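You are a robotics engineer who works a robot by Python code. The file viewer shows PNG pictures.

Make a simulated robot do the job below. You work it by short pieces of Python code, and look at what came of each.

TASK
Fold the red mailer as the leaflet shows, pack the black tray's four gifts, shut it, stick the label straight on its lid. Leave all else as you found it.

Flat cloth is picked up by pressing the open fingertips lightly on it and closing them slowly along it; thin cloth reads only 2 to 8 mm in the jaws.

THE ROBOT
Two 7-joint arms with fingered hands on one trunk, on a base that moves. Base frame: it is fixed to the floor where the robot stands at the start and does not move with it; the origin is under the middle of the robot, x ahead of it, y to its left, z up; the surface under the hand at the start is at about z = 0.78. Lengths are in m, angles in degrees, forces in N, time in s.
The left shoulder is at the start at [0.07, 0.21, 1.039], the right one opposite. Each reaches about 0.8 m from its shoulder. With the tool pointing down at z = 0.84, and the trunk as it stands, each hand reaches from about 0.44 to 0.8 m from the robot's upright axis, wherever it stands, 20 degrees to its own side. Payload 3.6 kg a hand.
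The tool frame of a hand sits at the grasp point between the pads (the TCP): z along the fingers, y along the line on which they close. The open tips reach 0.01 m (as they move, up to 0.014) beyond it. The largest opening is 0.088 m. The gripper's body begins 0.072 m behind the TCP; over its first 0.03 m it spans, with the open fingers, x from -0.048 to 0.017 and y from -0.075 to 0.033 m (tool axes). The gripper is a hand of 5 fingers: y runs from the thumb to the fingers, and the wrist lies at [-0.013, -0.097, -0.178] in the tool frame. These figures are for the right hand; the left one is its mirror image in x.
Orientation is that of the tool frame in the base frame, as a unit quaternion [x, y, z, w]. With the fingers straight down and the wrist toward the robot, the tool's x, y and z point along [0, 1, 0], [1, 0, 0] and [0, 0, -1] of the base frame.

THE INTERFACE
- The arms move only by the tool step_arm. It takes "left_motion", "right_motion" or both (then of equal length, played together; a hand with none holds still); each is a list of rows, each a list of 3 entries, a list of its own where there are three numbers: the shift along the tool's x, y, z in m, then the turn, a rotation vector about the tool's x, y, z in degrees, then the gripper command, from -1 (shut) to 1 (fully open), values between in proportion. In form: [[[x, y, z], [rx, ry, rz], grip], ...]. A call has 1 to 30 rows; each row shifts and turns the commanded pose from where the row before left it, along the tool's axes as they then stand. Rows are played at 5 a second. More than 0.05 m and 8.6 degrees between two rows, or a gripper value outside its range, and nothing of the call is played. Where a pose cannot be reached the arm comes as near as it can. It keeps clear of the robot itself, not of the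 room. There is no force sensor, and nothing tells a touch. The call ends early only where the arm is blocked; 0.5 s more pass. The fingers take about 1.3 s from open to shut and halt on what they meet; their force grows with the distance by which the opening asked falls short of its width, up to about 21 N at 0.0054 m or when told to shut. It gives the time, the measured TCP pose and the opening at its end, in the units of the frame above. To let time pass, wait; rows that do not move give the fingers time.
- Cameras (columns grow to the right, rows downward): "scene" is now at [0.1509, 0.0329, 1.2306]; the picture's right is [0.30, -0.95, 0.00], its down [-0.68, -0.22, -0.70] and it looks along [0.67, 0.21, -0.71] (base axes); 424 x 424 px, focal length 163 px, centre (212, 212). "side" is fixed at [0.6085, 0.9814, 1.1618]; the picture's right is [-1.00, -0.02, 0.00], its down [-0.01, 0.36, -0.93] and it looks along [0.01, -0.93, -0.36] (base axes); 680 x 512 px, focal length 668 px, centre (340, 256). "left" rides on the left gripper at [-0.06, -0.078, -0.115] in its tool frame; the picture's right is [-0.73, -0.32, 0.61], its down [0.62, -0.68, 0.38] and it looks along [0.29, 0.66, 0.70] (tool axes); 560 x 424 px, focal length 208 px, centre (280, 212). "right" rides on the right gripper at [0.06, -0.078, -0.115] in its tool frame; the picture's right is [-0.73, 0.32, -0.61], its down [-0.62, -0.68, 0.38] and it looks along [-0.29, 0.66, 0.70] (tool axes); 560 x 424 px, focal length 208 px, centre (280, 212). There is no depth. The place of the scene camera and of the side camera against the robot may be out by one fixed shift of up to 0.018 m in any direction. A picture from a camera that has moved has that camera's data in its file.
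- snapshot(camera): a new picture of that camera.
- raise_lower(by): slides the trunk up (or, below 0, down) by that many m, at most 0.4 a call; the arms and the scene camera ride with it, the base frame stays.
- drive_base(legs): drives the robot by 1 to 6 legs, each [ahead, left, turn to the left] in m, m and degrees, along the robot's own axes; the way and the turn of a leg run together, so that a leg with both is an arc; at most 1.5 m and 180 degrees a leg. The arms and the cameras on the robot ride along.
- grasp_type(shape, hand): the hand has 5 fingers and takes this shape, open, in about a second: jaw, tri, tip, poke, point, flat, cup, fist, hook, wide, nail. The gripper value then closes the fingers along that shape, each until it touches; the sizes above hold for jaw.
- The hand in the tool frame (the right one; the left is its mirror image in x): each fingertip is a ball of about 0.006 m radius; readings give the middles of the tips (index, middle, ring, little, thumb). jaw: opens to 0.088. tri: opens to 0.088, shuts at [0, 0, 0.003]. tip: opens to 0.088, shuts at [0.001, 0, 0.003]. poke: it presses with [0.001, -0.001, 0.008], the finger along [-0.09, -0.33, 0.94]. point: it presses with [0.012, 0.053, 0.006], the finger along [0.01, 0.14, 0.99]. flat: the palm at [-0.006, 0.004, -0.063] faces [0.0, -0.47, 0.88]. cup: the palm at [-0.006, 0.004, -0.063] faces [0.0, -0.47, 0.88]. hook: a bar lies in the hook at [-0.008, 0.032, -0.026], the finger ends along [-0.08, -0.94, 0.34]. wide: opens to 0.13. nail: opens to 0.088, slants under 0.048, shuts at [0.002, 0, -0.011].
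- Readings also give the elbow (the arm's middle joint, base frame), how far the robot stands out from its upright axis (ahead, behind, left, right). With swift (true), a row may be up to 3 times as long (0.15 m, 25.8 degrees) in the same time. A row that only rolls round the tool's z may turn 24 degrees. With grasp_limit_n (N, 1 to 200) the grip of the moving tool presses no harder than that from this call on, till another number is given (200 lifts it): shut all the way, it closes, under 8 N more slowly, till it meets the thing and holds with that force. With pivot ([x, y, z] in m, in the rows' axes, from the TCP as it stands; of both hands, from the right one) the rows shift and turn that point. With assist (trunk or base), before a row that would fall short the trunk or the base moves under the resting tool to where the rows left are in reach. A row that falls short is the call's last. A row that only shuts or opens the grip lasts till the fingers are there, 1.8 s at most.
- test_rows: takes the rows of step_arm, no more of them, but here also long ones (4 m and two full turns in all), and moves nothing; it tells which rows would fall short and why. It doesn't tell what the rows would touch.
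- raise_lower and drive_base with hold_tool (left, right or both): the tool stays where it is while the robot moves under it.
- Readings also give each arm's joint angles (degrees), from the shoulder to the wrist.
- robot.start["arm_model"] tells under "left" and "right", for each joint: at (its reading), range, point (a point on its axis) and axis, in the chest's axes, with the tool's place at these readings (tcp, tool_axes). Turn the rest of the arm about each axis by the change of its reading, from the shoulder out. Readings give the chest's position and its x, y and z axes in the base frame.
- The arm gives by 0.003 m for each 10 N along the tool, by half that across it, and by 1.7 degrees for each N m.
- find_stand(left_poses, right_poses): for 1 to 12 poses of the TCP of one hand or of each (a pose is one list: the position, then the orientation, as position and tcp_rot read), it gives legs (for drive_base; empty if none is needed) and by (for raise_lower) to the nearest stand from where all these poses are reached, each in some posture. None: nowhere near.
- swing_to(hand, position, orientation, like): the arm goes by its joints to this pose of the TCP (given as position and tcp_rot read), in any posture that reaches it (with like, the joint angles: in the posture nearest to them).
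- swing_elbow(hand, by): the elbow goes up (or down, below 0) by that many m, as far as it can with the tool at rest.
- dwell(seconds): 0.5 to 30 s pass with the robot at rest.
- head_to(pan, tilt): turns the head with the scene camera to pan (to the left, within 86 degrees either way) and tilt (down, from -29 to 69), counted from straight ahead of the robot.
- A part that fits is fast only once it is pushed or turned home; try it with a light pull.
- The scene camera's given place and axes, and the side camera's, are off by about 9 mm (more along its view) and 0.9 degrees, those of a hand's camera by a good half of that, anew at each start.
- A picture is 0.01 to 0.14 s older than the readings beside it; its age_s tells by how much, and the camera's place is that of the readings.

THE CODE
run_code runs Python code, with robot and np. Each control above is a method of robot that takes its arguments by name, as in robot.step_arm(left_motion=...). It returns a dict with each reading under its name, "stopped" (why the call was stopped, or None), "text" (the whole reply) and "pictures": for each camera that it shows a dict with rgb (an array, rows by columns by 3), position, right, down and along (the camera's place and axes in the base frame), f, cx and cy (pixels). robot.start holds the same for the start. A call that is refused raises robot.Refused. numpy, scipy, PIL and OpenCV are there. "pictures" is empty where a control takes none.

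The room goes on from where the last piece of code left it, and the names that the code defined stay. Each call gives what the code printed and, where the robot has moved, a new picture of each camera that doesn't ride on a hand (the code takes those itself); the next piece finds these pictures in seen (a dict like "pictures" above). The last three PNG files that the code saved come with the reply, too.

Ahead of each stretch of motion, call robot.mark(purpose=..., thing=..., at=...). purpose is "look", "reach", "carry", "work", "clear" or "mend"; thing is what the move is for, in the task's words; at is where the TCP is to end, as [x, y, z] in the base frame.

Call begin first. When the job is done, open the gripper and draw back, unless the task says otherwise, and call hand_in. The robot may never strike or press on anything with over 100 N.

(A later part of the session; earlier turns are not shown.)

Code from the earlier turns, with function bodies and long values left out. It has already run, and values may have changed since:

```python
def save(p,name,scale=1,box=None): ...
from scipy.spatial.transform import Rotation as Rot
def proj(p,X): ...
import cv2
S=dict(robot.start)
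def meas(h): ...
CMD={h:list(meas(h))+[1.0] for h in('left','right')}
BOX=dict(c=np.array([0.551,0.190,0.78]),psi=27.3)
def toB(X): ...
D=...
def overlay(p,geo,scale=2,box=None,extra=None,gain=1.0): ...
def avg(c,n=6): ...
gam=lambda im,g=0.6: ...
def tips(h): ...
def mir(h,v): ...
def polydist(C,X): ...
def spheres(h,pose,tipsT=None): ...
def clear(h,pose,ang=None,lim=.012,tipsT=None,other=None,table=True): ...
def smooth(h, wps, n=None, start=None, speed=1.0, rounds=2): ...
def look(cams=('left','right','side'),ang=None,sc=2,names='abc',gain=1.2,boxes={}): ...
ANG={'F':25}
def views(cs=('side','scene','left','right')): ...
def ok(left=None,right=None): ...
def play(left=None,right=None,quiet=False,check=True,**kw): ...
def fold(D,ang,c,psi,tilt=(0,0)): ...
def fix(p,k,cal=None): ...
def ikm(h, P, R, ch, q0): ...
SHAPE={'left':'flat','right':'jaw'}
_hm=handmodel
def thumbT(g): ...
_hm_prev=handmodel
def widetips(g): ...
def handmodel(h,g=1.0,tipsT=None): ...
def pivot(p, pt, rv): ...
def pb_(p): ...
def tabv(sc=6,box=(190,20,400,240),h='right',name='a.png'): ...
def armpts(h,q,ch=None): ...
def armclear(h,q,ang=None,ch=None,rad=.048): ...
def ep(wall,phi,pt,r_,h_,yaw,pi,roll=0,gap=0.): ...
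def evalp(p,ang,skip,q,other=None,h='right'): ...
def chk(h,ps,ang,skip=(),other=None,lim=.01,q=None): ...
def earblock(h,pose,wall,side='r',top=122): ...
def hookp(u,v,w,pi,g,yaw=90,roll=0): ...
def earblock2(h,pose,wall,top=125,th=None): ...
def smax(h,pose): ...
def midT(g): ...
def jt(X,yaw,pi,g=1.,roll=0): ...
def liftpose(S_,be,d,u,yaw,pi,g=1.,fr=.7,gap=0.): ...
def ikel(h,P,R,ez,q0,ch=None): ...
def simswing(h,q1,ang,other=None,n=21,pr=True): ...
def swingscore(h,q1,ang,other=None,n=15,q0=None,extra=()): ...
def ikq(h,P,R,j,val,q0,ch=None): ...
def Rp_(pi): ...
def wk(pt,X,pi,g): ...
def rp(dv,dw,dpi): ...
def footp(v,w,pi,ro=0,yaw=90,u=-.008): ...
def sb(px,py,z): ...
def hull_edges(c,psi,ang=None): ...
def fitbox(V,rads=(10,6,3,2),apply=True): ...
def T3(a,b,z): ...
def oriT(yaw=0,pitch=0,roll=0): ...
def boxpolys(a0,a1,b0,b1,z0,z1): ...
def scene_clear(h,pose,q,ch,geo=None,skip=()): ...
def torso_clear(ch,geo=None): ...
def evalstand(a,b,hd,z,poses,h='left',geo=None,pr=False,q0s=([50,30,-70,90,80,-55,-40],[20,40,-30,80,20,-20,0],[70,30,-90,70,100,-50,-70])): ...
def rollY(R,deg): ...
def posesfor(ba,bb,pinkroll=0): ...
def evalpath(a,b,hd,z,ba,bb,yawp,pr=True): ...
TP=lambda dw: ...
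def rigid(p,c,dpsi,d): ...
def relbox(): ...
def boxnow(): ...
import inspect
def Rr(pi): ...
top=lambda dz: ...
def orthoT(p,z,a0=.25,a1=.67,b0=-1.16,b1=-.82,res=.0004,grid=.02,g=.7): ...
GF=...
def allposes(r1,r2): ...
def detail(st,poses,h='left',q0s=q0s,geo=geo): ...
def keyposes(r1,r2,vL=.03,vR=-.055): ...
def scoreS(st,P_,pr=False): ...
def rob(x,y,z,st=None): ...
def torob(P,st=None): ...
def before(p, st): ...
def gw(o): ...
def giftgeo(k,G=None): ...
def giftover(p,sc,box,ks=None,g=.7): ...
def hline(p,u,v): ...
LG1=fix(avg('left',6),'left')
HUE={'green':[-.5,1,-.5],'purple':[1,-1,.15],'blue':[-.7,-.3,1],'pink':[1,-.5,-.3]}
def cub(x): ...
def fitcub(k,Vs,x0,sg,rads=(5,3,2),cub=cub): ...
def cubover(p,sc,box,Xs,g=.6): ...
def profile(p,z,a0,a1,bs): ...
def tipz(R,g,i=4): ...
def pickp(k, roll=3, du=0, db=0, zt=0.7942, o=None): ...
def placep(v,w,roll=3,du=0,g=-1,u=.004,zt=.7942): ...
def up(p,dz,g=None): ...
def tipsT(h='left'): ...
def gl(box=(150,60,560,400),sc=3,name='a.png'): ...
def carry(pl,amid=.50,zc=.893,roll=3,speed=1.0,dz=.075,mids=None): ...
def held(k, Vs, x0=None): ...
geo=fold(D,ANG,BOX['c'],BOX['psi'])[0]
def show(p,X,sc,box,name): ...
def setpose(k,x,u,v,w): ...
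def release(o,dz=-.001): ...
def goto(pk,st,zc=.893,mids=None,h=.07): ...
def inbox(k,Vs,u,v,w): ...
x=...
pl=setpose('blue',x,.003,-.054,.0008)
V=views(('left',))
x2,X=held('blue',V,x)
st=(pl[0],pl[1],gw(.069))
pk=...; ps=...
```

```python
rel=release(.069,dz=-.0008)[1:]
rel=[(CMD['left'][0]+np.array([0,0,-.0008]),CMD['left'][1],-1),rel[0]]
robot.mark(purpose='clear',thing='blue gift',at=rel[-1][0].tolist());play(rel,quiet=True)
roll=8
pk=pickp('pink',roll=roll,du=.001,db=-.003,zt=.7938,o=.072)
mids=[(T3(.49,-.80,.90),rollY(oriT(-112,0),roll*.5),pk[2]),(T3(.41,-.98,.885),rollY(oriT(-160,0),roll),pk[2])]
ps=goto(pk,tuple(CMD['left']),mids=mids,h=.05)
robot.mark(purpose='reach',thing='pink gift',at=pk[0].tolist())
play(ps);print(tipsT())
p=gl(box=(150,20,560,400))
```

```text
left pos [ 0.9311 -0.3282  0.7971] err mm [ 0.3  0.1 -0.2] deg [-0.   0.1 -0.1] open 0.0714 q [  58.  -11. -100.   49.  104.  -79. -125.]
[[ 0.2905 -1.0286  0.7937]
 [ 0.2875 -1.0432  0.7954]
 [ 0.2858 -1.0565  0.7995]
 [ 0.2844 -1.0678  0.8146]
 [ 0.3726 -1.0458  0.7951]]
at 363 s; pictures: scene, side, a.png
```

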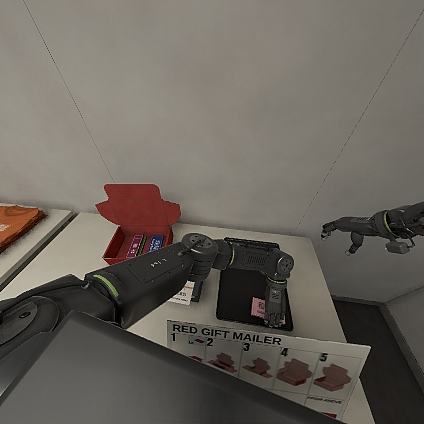

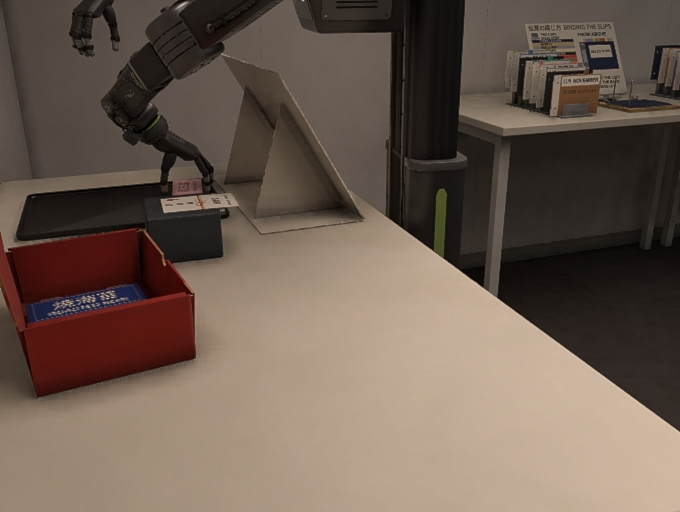

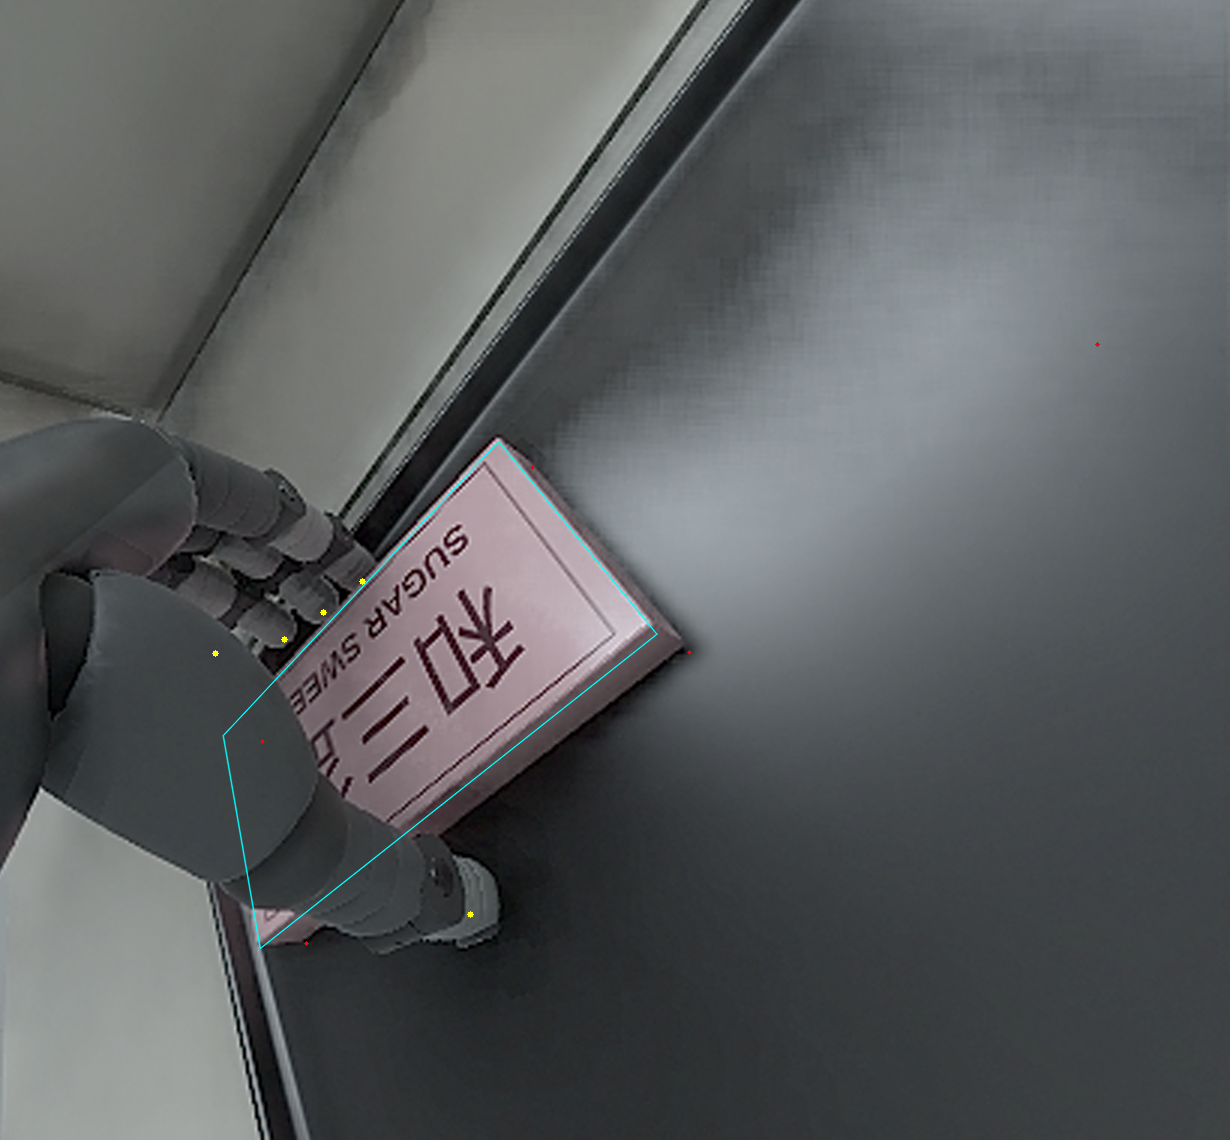

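```python
play([(pk[0],pk[1],-1)],grasp_limit_n=16);print(tipsT())
if .049<S['left_opening']<.062:
    pl=placep(-.054,.0145,roll=8,du=.001)
    robot.mark(purpose='carry',thing='pink gift',at=pl[0].tolist())
    ps=carry(pl,dz=.062,roll=8,mids=[(T3(.41,-.98,.885),rollY(oriT(-160,0),8),-1),(T3(.495,-.81,.90),rollY(oriT(-112,0),8),-1)]);chk('left',ps,ANG,lim=.012)
    play(ps)
    HUE['pink']=[-1,.5,.5]
    V=views(('left','side','scene'));P_,R_=meas('left')
    x=np.array([-.001,.002,.0045,0,-8,-1]);G=GF['pink'];c=np.array([[1,1],[1,-1],[-1,-1],[-1,1]])*[G['L']/2,G['W']/2]
    X=(np.r_[np.c_[c,np.full(4,-G['H']/2)],np.c_[c,np.full(4,G['H']/2)]]@Rot.from_rotvec(np.radians(x[3:6])).as_matrix().T+x[:3])@R_.T+P_;print(toB(X).round(4))
    show(V[0],X,2.4,None,'a.png');show(V[1],X,4,(0,130,300,420),'b.png')
```

```text
left pos [ 0.9311 -0.3284  0.7972] err mm [ 0.3 -0.1 -0.1] deg [-0.   0.1 -0.1] open 0.0517 q [  58.  -11. -100.   49.  104.  -79. -125.]
[[ 0.2993 -1.0315  0.7932]
 [ 0.298  -1.0451  0.7955]
 [ 0.2957 -1.0586  0.8001]
 [ 0.2976 -1.0705  0.8121]
 [ 0.3631 -1.0432  0.794 ]]
left pos [0.9363 0.2161 0.8716] err mm [-0.5  0.7  0.4] deg [ 0.2 -0.1  0.1] open 0.0494 q [ 58.  74. -89.  80. 131. -44. -96.]
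[[ 0.0621 -0.0829  0.0905]
 [ 0.061  -0.0251  0.0905]
 [-0.0531 -0.0273  0.09  ]
 [-0.052  -0.0851  0.09  ]
 [ 0.0622 -0.0829  0.077 ]
 [ 0.061  -0.0251  0.077 ]
 [-0.0531 -0.0273  0.0765]
 [-0.0519 -0.0851  0.0765]]
at 368 s; pictures: scene, side, a.png, b.png
```

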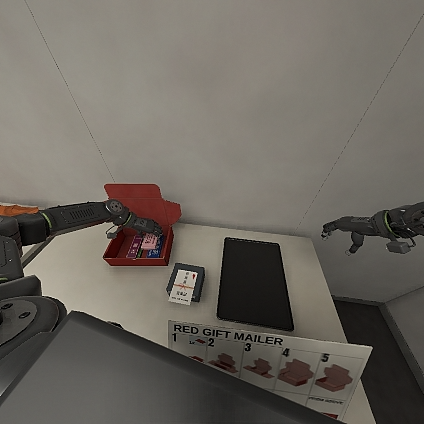

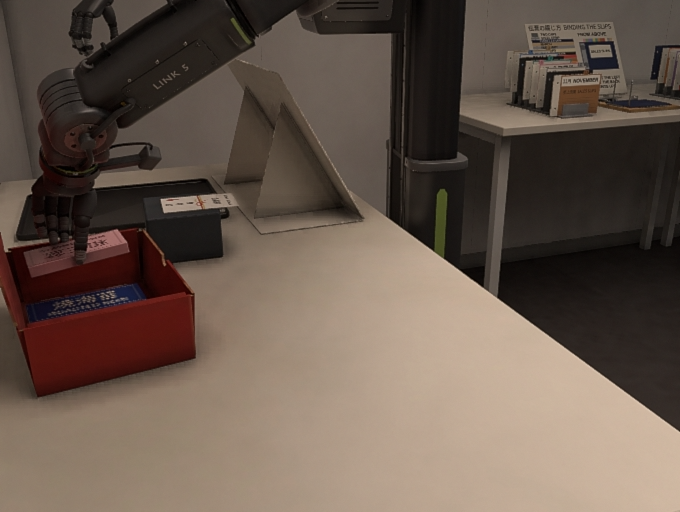

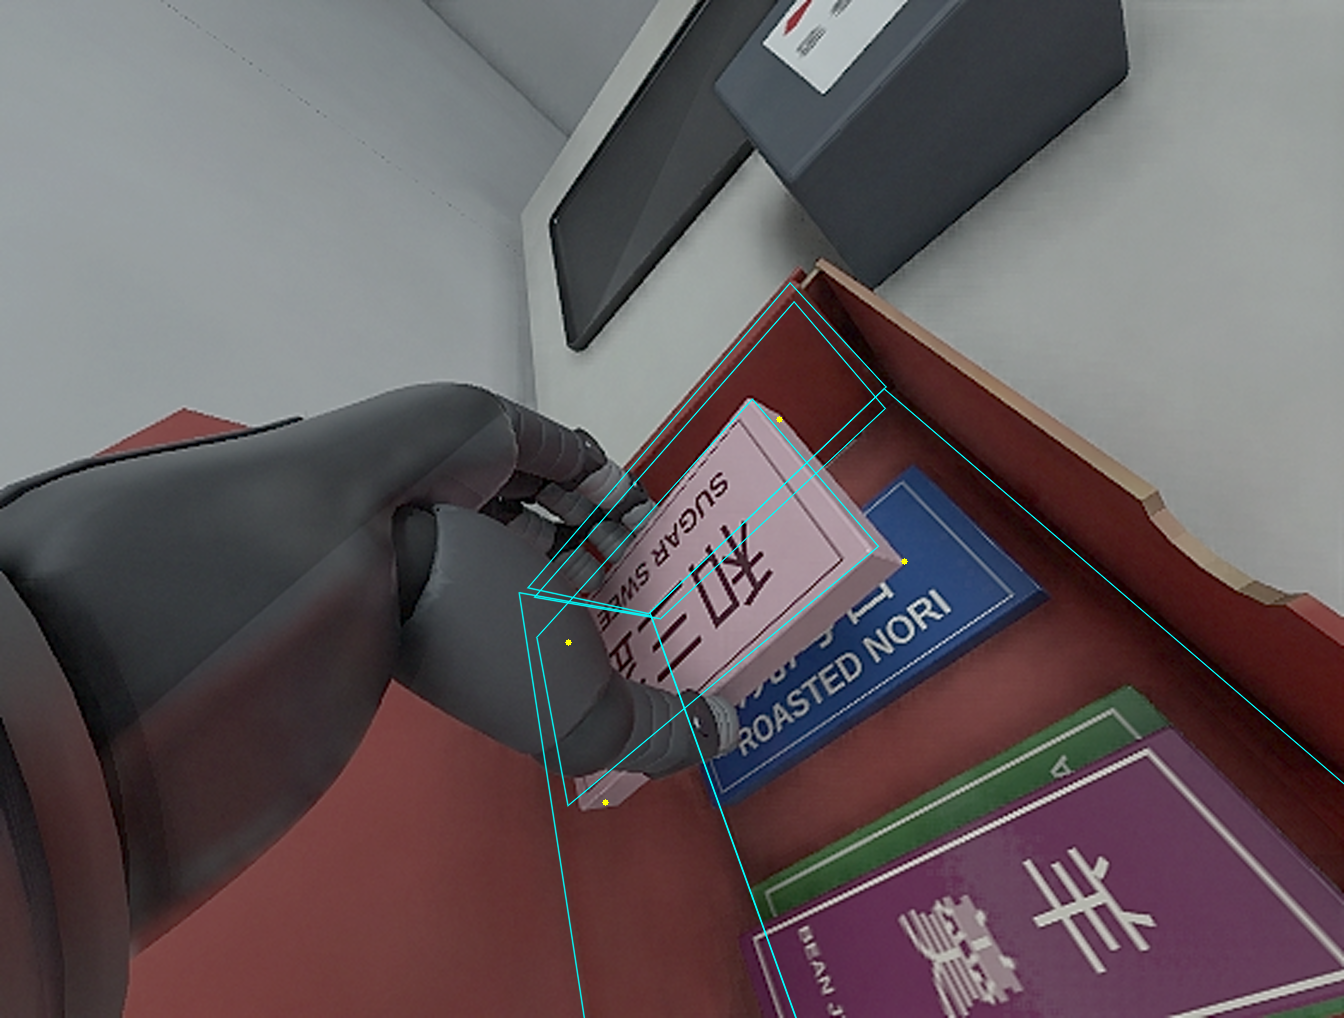

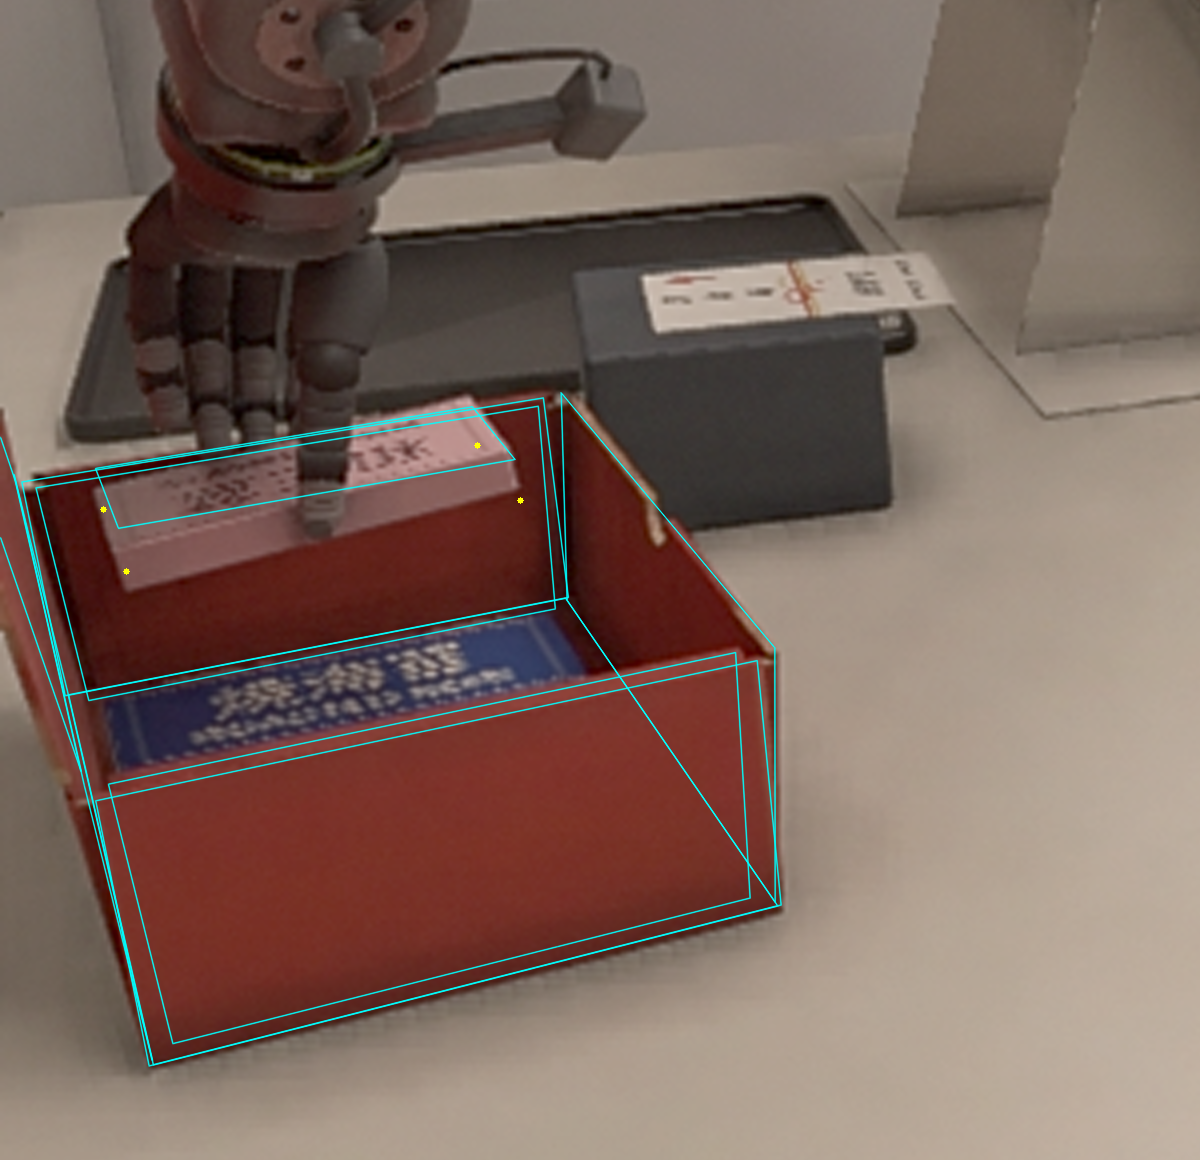

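```python
x=np.array([-.001,.002,.0055,0,-12.5,-1.5])
pl=setpose('pink',x,.005,-.0535,.0158)
ps=smooth('left',[up(pl,.03),up(pl,.006)],speed=.8)+[pl]
chk('left',ps,ANG,lim=.008)
play(ps);print(toB(tips('left')).round(4))
look(('left','side'),None,names='ab',boxes={'side':(0,130,300,420)})
```

```text
left pos [0.9342 0.2156 0.811 ] err mm [-1.3 -1.9 -0.6] deg [-0.2  0.1  0. ] open 0.0496 q [  48.   68.  -85.   73.  137.  -39. -110.]
[[-0.0019 -0.0838  0.0232]
 [ 0.0115 -0.0837  0.0265]
 [ 0.0243 -0.0803  0.0326]
 [ 0.0356 -0.0801  0.0448]
 [ 0.0036 -0.0202  0.0239]]
at 370 s; pictures: scene, side, a.png, b.png
```

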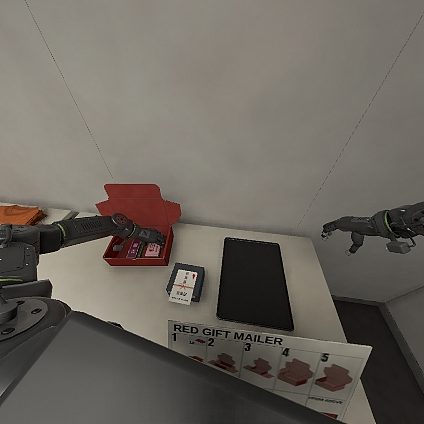

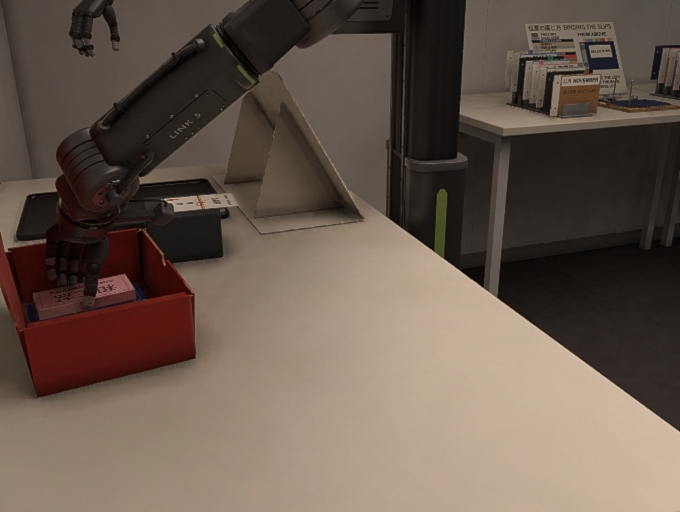

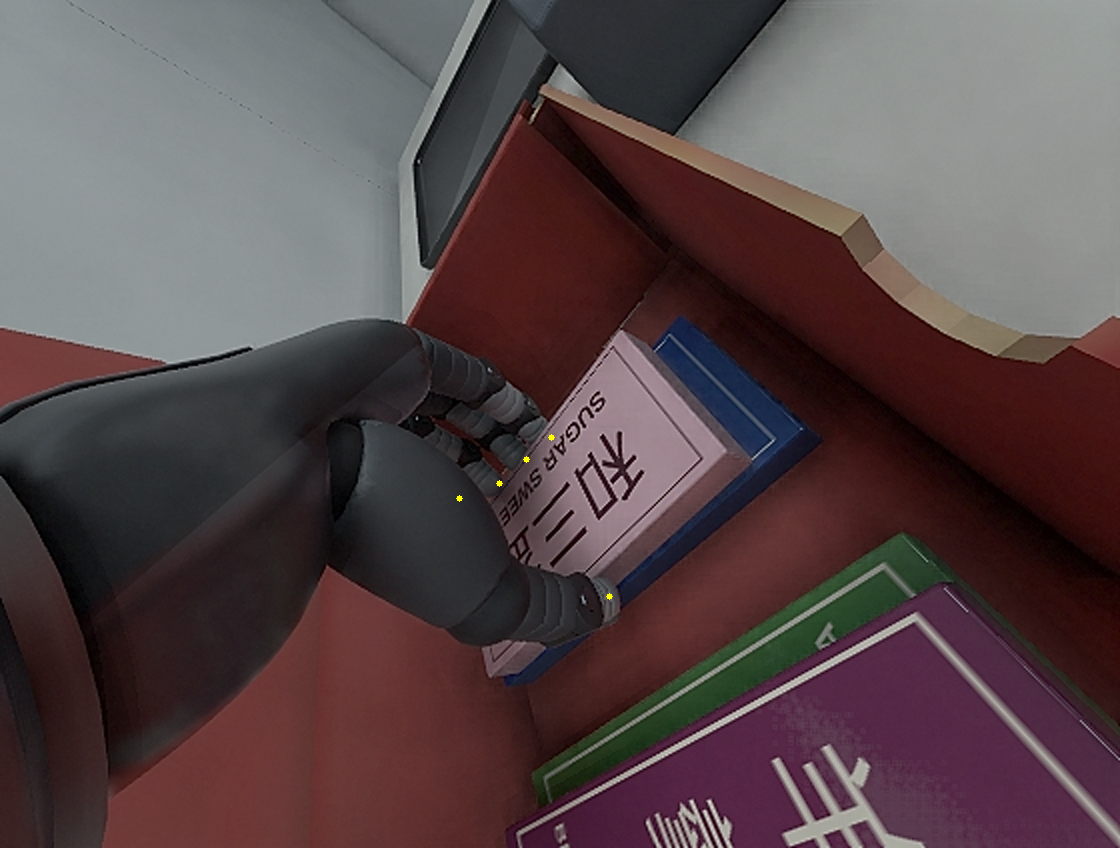

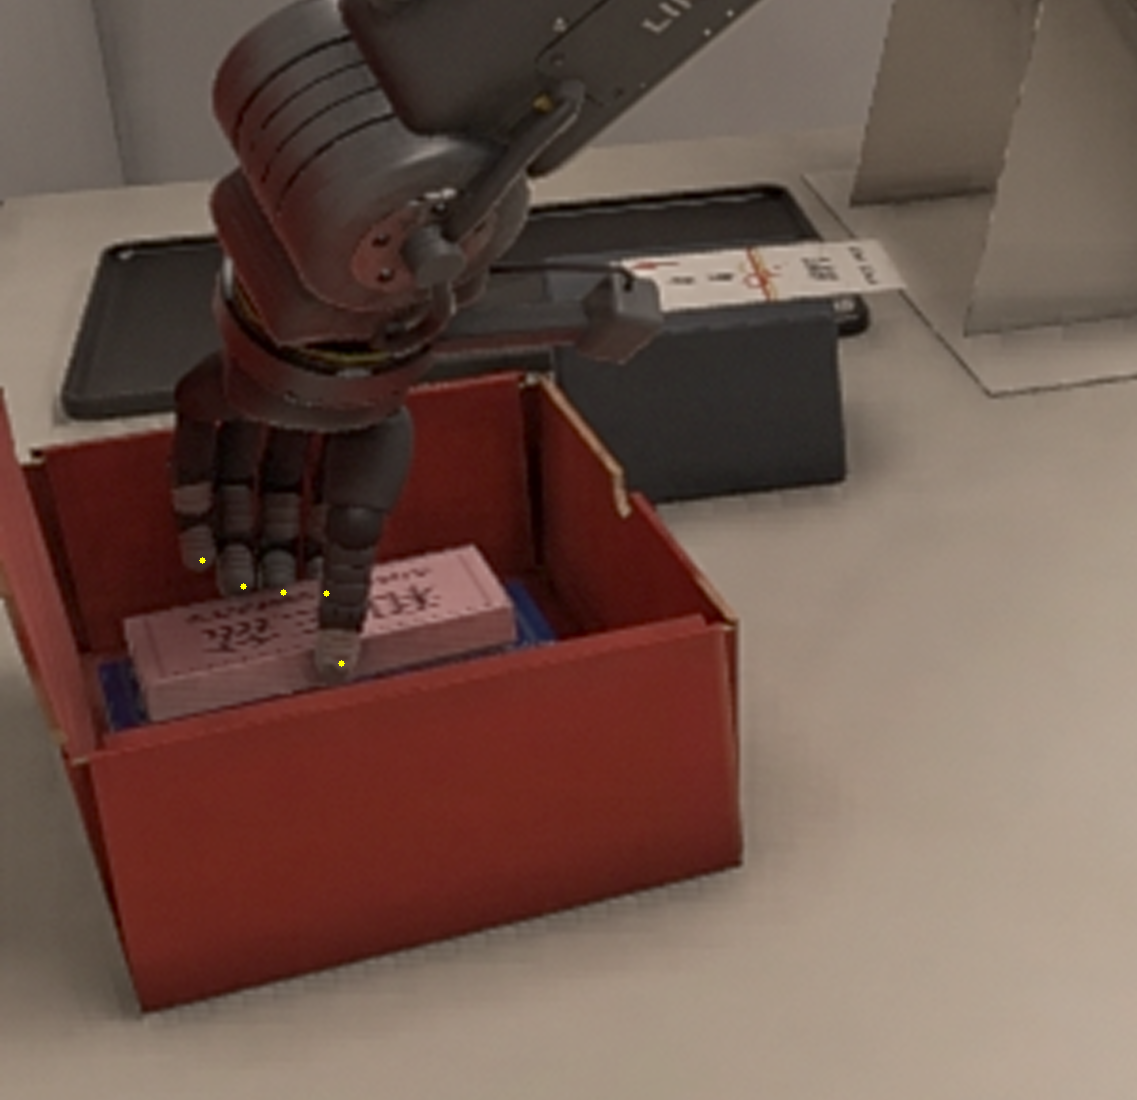

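```python
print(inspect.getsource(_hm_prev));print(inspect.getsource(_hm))
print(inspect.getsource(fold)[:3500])
def hover(p,h,pose,sc,box):
    q=dict(p);q['rgb']=gam(p['rgb'],.6);im=overlay(q,None,sc,None);C,r,n=spheres(h,pose)
    for c,r_ in zip(C,r):
        d=(c-p['position'])@p['along']
        if d>.03: cv2.circle(im,tuple(np.round(proj(p,c)*sc).astype(int).tolist()),int(r_/d*p['f']*sc),(0,255,255),1,cv2.LINE_AA)
    return im[int(box[1]*sc):int(box[3]*sc),int(box[0]*sc):int(box[2]*sc)]
sd=fix(avg('side',6),'side');sc_=fix(avg('scene',6),'scene')
save(hover(sd,'right',(*meas('right'),.2),10,(55,0,140,70)),'a.png');save(hover(LG1,'right',(*meas('right'),.2),7,(0,0,170,110)),'b.png');save(hover(sc_,'right',(*meas('right'),.2),10,(310,195,424,270)),'c.png')
```

```text
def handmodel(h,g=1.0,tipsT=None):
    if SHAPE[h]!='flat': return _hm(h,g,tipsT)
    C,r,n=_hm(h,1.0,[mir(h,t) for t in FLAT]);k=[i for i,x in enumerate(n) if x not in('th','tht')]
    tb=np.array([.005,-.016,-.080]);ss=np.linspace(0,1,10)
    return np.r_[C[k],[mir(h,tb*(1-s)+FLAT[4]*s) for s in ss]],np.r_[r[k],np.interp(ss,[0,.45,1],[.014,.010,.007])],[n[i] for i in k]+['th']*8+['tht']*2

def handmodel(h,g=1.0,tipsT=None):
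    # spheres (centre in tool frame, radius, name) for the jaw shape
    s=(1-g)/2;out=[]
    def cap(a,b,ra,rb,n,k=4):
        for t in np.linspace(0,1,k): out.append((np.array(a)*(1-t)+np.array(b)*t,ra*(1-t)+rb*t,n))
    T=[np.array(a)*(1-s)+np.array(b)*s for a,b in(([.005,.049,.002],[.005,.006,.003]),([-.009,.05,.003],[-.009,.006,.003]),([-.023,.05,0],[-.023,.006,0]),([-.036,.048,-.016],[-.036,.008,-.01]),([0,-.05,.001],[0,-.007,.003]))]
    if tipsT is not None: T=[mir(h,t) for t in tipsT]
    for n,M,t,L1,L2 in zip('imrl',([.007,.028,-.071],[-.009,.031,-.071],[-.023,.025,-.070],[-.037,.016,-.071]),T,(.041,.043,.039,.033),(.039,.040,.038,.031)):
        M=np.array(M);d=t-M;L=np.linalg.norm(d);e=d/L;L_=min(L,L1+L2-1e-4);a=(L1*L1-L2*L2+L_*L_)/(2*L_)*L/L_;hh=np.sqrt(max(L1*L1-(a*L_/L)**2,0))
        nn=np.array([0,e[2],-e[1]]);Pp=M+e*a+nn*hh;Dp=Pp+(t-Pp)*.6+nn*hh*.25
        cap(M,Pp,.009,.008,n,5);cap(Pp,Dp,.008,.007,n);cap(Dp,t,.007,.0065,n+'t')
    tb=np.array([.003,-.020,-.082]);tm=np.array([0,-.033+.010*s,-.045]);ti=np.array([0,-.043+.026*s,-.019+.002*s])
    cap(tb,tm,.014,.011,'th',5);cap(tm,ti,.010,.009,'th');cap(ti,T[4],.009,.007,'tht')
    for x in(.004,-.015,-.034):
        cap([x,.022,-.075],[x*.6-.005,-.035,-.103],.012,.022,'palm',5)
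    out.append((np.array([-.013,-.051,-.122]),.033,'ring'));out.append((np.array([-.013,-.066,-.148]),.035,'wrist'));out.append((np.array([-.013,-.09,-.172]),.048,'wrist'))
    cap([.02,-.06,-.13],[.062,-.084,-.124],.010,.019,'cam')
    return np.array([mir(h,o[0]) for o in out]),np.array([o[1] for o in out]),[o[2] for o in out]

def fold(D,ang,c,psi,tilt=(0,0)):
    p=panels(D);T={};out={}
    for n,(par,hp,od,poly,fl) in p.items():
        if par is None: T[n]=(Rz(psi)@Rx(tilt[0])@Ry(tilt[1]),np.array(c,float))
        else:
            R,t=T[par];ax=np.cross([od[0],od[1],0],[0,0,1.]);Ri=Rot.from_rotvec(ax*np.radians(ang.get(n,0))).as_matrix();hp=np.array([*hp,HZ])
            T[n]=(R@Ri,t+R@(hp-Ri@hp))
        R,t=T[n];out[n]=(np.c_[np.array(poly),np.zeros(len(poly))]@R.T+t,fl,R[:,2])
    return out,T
at 370 s; pictures: a.png, b.png, c.png
```

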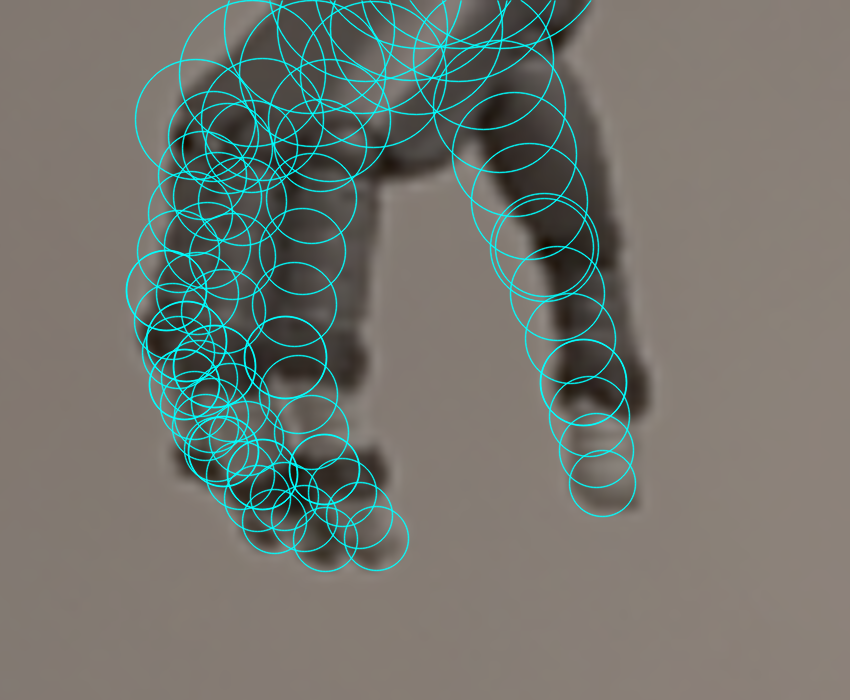

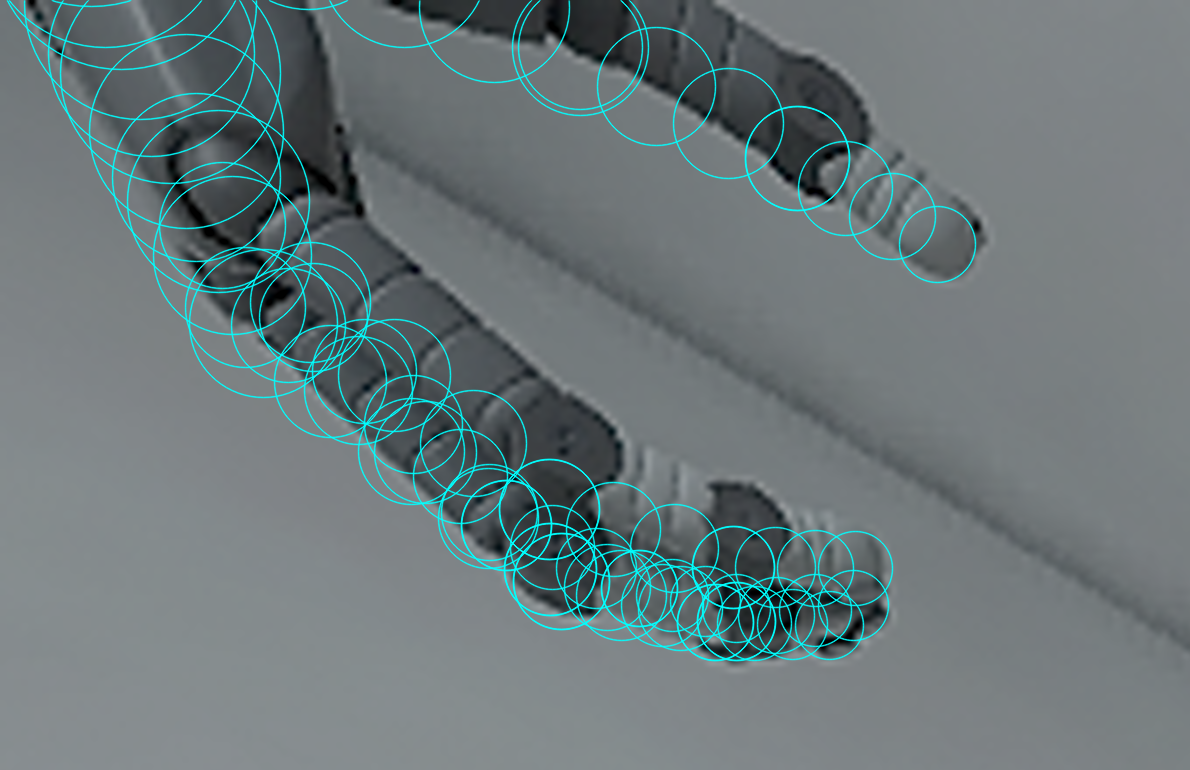

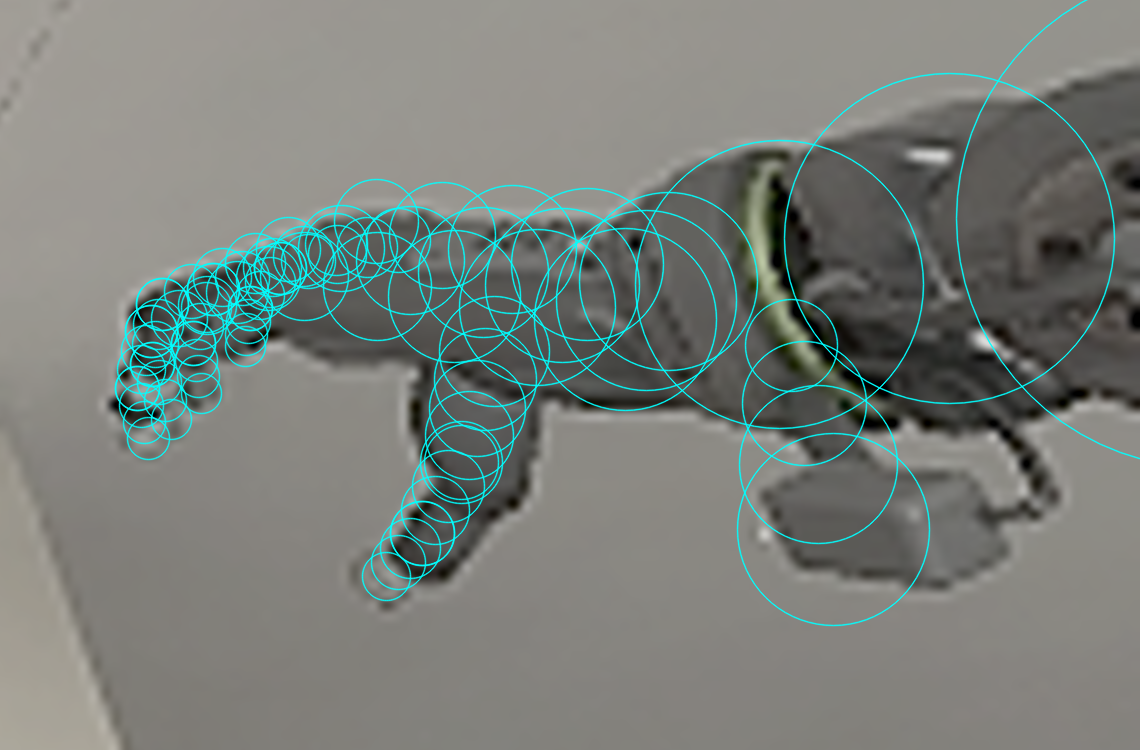

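```python
def fr(name,ang):
    # frame of a lid flap: point on its crease, outward direction in the flap, inner normal, crease direction (box model)
    T=fold(D,ang,BOX['c'],BOX['psi'])[1];R,t=T[name];u1=D['b']+D['hb']
    if name=='T': return (lambda c:R@[u1+D['ll'],c,0]+t),R[:,0],R[:,2],R[:,1]
    if name=='lid': return (lambda c:R@[u1,c,0]+t),R[:,0],R[:,2],R[:,1]
    s=1 if name=='Dl' else -1
    return (lambda c:R@[u1+c,s*D['al'],0]+t),s*R[:,1],R[:,2],R[:,0]
def gfor(h,o): return gw(o) if SHAPE[h]=='wide' else o/.088*2-1
def tipT(h,g,i): 
    if SHAPE[h]=='wide': return mir(h,widetips(g)[i])
    return mir(h,midT(g) if i==1 else thumbT(g))
def fgap(h,pose,name,ang,parts=('i','m','r','l','it','mt','rt','lt')):
    g=fold(D,ang,BOX['c'],BOX['psi'])[0][name];X=g[0]-g[2]*.0015;C,r,n=spheres(h,pose);k=[i for i,x in enumerate(n) if x in parts]
    e=polydist(C[k],X)-r[k]-.0015;return e.min(),n[k[e.argmin()]]
def flappose(h,name,c,th,al,st,o,ang,tilt=0,gap=0,Rw=None):
    # middle fingertip st out along the flap (at angle th), hand at angle al to the lid; moved in along the flap's normal till it touches
    a0=dict(ang);a0[name]=0;_,s0,n0,_=fr(name,a0);a1=dict(ang);a1[name]=th;P,s1,n1,_=fr(name,a1);a=np.radians(al)
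    z=-np.cos(a)*s0-np.sin(a)*n0;y=np.sin(a)*s0-np.cos(a)*n0;R=rollY(np.c_[np.cross(y,z),y,z],tilt) if Rw is None else Rw;g=gfor(h,o)
    X=P(c)+s1*st-n1*.04-R@tipT(h,g,1)
    for i in range(60):
        e,w=fgap(h,(X,R,g),name,a1)
        if e<gap+1e-4: break
        X=X+n1*max(e-gap,1e-4)*.9
    return (X,R,g),w,a1
ANG.update(Dl=0,Dr=0,T=0)
for h,name in(('left','Dl'),('right','Dr')):
  for al,st,o in((55,.044,.044),(55,.044,.05),(60,.046,.048),(60,.046,.054),(50,.042,.04),(50,.042,.046)):
    p,w,a1=flappose(h,name,.104,0,al,st,o,ANG);P,s0,n0,_=fr(name,ANG);th=p[0]+p[1]@tipT(h,p[2],4)-P(.104);ft=p[0]+p[1]@tipT(h,p[2],1)-P(.104)
    print(h,al,st,o,w,'thumb s,n',(th@s0).round(4),(th@n0).round(4),'finger n',(ft@n0).round(4),'edge in hand',((P(.104)+s0*D['dl']-p[0])@p[1]).round(4),clear(h,p,a1,lim=.008))
```

```text
left 55 0.044 0.044 l thumb s,n -0.0009 -0.0071 finger n -0.04 edge in hand [ 0.009   0.0246 -0.0434] ['lid~tht -3', 'Dl~tht -8']
left 55 0.044 0.05 l thumb s,n -0.0058 -0.0037 finger n -0.04 edge in hand [ 0.009   0.0276 -0.0435] ['lid~tht -5', 'Dl~tht -4']
left 60 0.046 0.048 l thumb s,n -0.005 -0.0091 finger n -0.04 edge in hand [ 0.009   0.0289 -0.0426] ['lid~tht -8', 'Dl~tht -8']
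left 60 0.046 0.054 l thumb s,n -0.0102 -0.0062 finger n -0.04 edge in hand [ 0.009   0.0319 -0.0427] ['lid~tht -6', 'Dl~l -7']
left 50 0.042 0.04 l thumb s,n 0.0032 -0.0059 finger n -0.04 edge in hand [ 0.009   0.0201 -0.0442] ['lid~tht -2', 'Dl~tht -7']
left 50 0.042 0.046 l thumb s,n -0.0014 -0.002 finger n -0.04 edge in hand [ 0.009   0.0231 -0.0443] ['lid~tht -7', 'Dl~tht -6']
right 55 0.044 0.044 l thumb s,n -0.0017 -0.0068 finger n -0.04 edge in hand [-0.009   0.0246 -0.0434] ['lid~tht -7', 'Dr~tht -9']
right 55 0.044 0.05 l thumb s,n -0.0065 -0.0032 finger n -0.04 edge in hand [-0.009   0.0276 -0.0434] ['lid~tht -6', 'Dr~tht -4']
right 60 0.046 0.048 l thumb s,n -0.0058 -0.0088 finger n -0.04 edge in hand [-0.009   0.0289 -0.0426] ['lid~tht -7', 'Dr~tht -5']
right 60 0.046 0.054 l thumb s,n -0.011 -0.0057 finger n -0.04 edge in hand [-0.009   0.0319 -0.0426] ['lid~tht -8', 'Dr~l -5']
right 50 0.042 0.04 l thumb s,n 0.0024 -0.001 finger n -0.0354 edge in hand [-0.009   0.023  -0.0407] ['lid~tht -6', 'Dr~tht -8']
right 50 0.042 0.046 l thumb s,n -0.0021 -0.0016 finger n -0.04 edge in hand [-0.009   0.0231 -0.0443] ['lid~tht -7', 'Dr~tht -6']
at 370 s; pictures: none, as the robot has not moved
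```

```python
def closest(C,X):
    n=np.cross(X[1]-X[0],X[-1]-X[0]);n/=np.linalg.norm(n);d=(C-X[0])@n;ins=np.ones(len(C),bool);best=np.full(len(C),9.);Q=np.zeros_like(C)
    for i in range(len(X)):
        a,b=X[i],X[(i+1)%len(X)];e=b-a;ins&=(np.cross(e,C-a)@n)>=-1e-9
        t=np.clip((C-a)@e/(e@e),0,1);q=a+t[:,None]*e;dd=np.linalg.norm(C-q,axis=1);m=dd<best;best[m]=dd[m];Q[m]=q[m]
    Q[ins]=(C-d[:,None]*n)[ins];return Q
def fingers(h,g,parts):
    C,r,n=handmodel(h,g);oc=[];orr=[];on=[]
    for i in range(len(C)-1):
        if n[i] in parts and n[i+1]==n[i]:
            for s in(0,.25,.5,.75,1): oc.append(C[i]*(1-s)+C[i+1]*s);orr.append(r[i]*(1-s)+r[i+1]*s);on.append(n[i])
    return np.array(oc),np.array(orr),on
FP=('i','m','r','it','mt','rt')
def contact(F,X,R,name,ang):
    G,T=fold(D,ang,BOX['c'],BOX['psi']);Y=G[name][0]-G[name][2]*.0015;C=F[0]@R.T+X;Q=closest(C,Y);d=np.linalg.norm(C-Q,axis=1);e=d-F[1]-.0015;k=e.argmin();nn=(C[k]-Q[k])/d[k]
    return e[k],Q[k]+nn*.0015,nn,F[2][k],T[name]
def settle(F,X,R,name,ang,dirn=None):
    for i in range(40):
        e,c,nn,w,T=contact(F,X,R,name,ang)
        if abs(e)<5e-5: break
        X=X-(nn if dirn is None else dirn)*e*.9
    return X,c,nn,w,T
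def roll_path(h,name,X,states,g,parts=FP,dirn=None):
    # states: list of (angles, hand orientation); keeps the touching points together
    F=fingers(h,g,parts);out=[];prev=None
    for ang,R in states:
        if prev is not None:
            T=fold(D,ang,BOX['c'],BOX['psi'])[1][name];X=T[0]@prev[0]+T[1]-R@prev[1]
        X,c,nn,w,T=settle(F,X,R,name,ang,dirn if prev is None else None);prev=((c-T[1])@T[0],(c-X)@R);out.append(((X.copy(),R,g),ang,w,c,nn))
    return out
def Rflap(name,al,ang,tilt=0):
    a0=dict(ang);a0[name]=0;_,s0,n0,_=fr(name,a0);a=np.radians(al);z=-np.cos(a)*s0-np.sin(a)*n0;y=np.sin(a)*s0-np.cos(a)*n0
    return rollY(np.c_[np.cross(y,z),y,z],tilt)
def dustpath(h,o=.05,zc=.021,l=.102,tilt=0,TH_=(0,20,50,80,106),AL=(58,74,70,60,54),step=2):
    name='Dl' if h=='left' else 'Dr';g=gfor(h,o);ths=np.arange(0,TH_[-1]+.1,step);tl=tilt if h=='left' else -tilt
    st=[(dict(ANG,Dl=t,Dr=t),Rflap(name,np.interp(t,TH_,AL),ANG,tl)) for t in ths];P,s0,n0,_=fr(name,st[0][0]);R=st[0][1]
    X=P(l)+s0*D['dl']-R@(tipT(h,g,1)+[0,-.012,-zc])
    return roll_path(h,name,X,st,g,dirn=R[:,1]),name
for h in('left','right'):
    pa,name=dustpath(h)
    for (p,a,w,c,nn) in pa[::5]+pa[-1:]:
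        P,s0,n0,_=fr(name,dict(ANG,Dl=0,Dr=0));s1=fr(name,a)[1];th=p[0]+p[1]@tipT(h,p[2],4)-P(.1)
        print(h[0],a['Dl'],toB(p[0]).round(3),w,'s',round((c-P(.1))@s1,3),'normal',np.round([nn@s0,nn@n0],2),'thumb',np.round([th@s0,th@n0],4),'wrist',toB(p[0]+p[1]@mir(h,[-.013,-.097,-.178])).round(3),clear(h,p,a,lim=.006))
```

```text
l 0.0 [0.096 0.148 0.19 ] r s 0.069 normal [ 0.78 -0.62] thumb [0.0059 0.0153] wrist [-0.107  0.16   0.199] ['Dl~lt -7']
l 10.0 [0.089 0.147 0.191] rt s 0.069 normal [ 0.62 -0.78] thumb [0.0035 0.0184] wrist [-0.113  0.131  0.2  ] ['Dl~lt -8']
l 20.0 [0.082 0.145 0.191] rt s 0.069 normal [ 0.73 -0.69] thumb [0.0002 0.021 ] wrist [-0.116  0.101  0.2  ] ['Dl~lt -8']
l 30.0 [0.07  0.14  0.193] rt s 0.068 normal [ 0.74 -0.68] thumb [-0.0044  0.0335] wrist [-0.129  0.101  0.201] ['Dl~lt -8']
l 40.0 [0.06  0.134 0.194] rt s 0.068 normal [ 0.64 -0.77] thumb [-0.0107  0.0451] wrist [-0.14   0.099  0.202] ['Dl~lt -7']
l 50.0 [0.052 0.127 0.195] rt s 0.052 normal [ 0.77 -0.64] thumb [-0.0168  0.0536] wrist [-0.149  0.097  0.203] ['Dl~lt -5']
l 60.0 [0.045 0.121 0.195] rt s 0.051 normal [ 0.87 -0.5 ] thumb [-0.0228  0.0621] wrist [-0.157  0.102  0.204] ['Dl~lt -2']
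l 70.0 [0.04  0.114 0.196] rt s 0.049 normal [ 0.94 -0.34] thumb [-0.0292  0.0692] wrist [-0.163  0.107  0.205] ['Dl~rt 1']
l 80.0 [0.036 0.107 0.196] it s 0.046 normal [ 0.98 -0.17] thumb [-0.0355  0.0746] wrist [-0.167  0.112  0.205] ['Dl~it 1']
l 90.0 [0.034 0.1   0.197] mt s 0.044 normal [1. 0.] thumb [-0.0419  0.0777] wrist [-0.169  0.113  0.206] ['Dl~mt 1']
l 100.0 [0.033 0.093 0.197] mt s 0.042 normal [0.98 0.17] thumb [-0.0481  0.0793] wrist [-0.168  0.114  0.205] ['Dl~mt 1']
l 106.0 [0.034 0.089 0.197] mt s 0.041 normal [0.96 0.28] thumb [-0.0515  0.0797] wrist [-0.168  0.115  0.205] ['Dl~mt 1']
r 0.0 [ 0.095 -0.147  0.19 ] rt s 0.068 normal [ 0.43 -0.9 ] thumb [0.0047 0.0161] wrist [-0.107 -0.159  0.199] ['Dr~lt -6']
r 10.0 [ 0.089 -0.147  0.191] rt s 0.068 normal [ 0.56 -0.83] thumb [0.0021 0.0189] wrist [-0.114 -0.13   0.2  ] ['Dr~lt -6']
r 20.0 [ 0.082 -0.144  0.191] rt s 0.068 normal [ 0.67 -0.74] thumb [-0.0012  0.0213] wrist [-0.116 -0.1    0.2  ] ['Dr~lt -6']
r 30.0 [ 0.07  -0.14   0.193] rt s 0.068 normal [ 0.68 -0.73] thumb [-0.0058  0.0339] wrist [-0.129 -0.1    0.201] ['Dr~lt -6']
r 40.0 [ 0.059 -0.133  0.194] rt s 0.068 normal [ 0.69 -0.72] thumb [-0.0121  0.0454] wrist [-0.14  -0.098  0.202] ['Dr~lt -6']
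r 50.0 [ 0.052 -0.127  0.195] rt s 0.053 normal [ 0.77 -0.64] thumb [-0.0182  0.054 ] wrist [-0.149 -0.097  0.203] ['Dr~lt -4']
r 60.0 [ 0.045 -0.12   0.195] it s 0.049 normal [ 0.87 -0.5 ] thumb [-0.024   0.0625] wrist [-0.157 -0.102  0.204] ['Dr~lt -1']
r 70.0 [ 0.04  -0.114  0.196] it s 0.047 normal [ 0.94 -0.34] thumb [-0.03    0.0695] wrist [-0.163 -0.107  0.205] ['Dr~it 1']
r 80.0 [ 0.036 -0.107  0.196] it s 0.046 normal [ 0.98 -0.17] thumb [-0.0361  0.0749] wrist [-0.167 -0.112  0.205] ['Dr~it 1']
r 90.0 [ 0.034 -0.1    0.197] it s 0.044 normal [ 1. -0.] thumb [-0.0426  0.0779] wrist [-0.168 -0.113  0.205] ['Dr~it 1']
r 100.0 [ 0.033 -0.093  0.197] it s 0.043 normal [0.98 0.17] thumb [-0.0488  0.0796] wrist [-0.168 -0.114  0.205] ['Dr~it 1']
r 106.0 [ 0.034 -0.089  0.197] mt s 0.041 normal [0.96 0.28] thumb [-0.0522  0.08  ] wrist [-0.168 -0.115  0.205] ['Dr~mt 1']
at 370 s; pictures: none, as the robot has not moved
```

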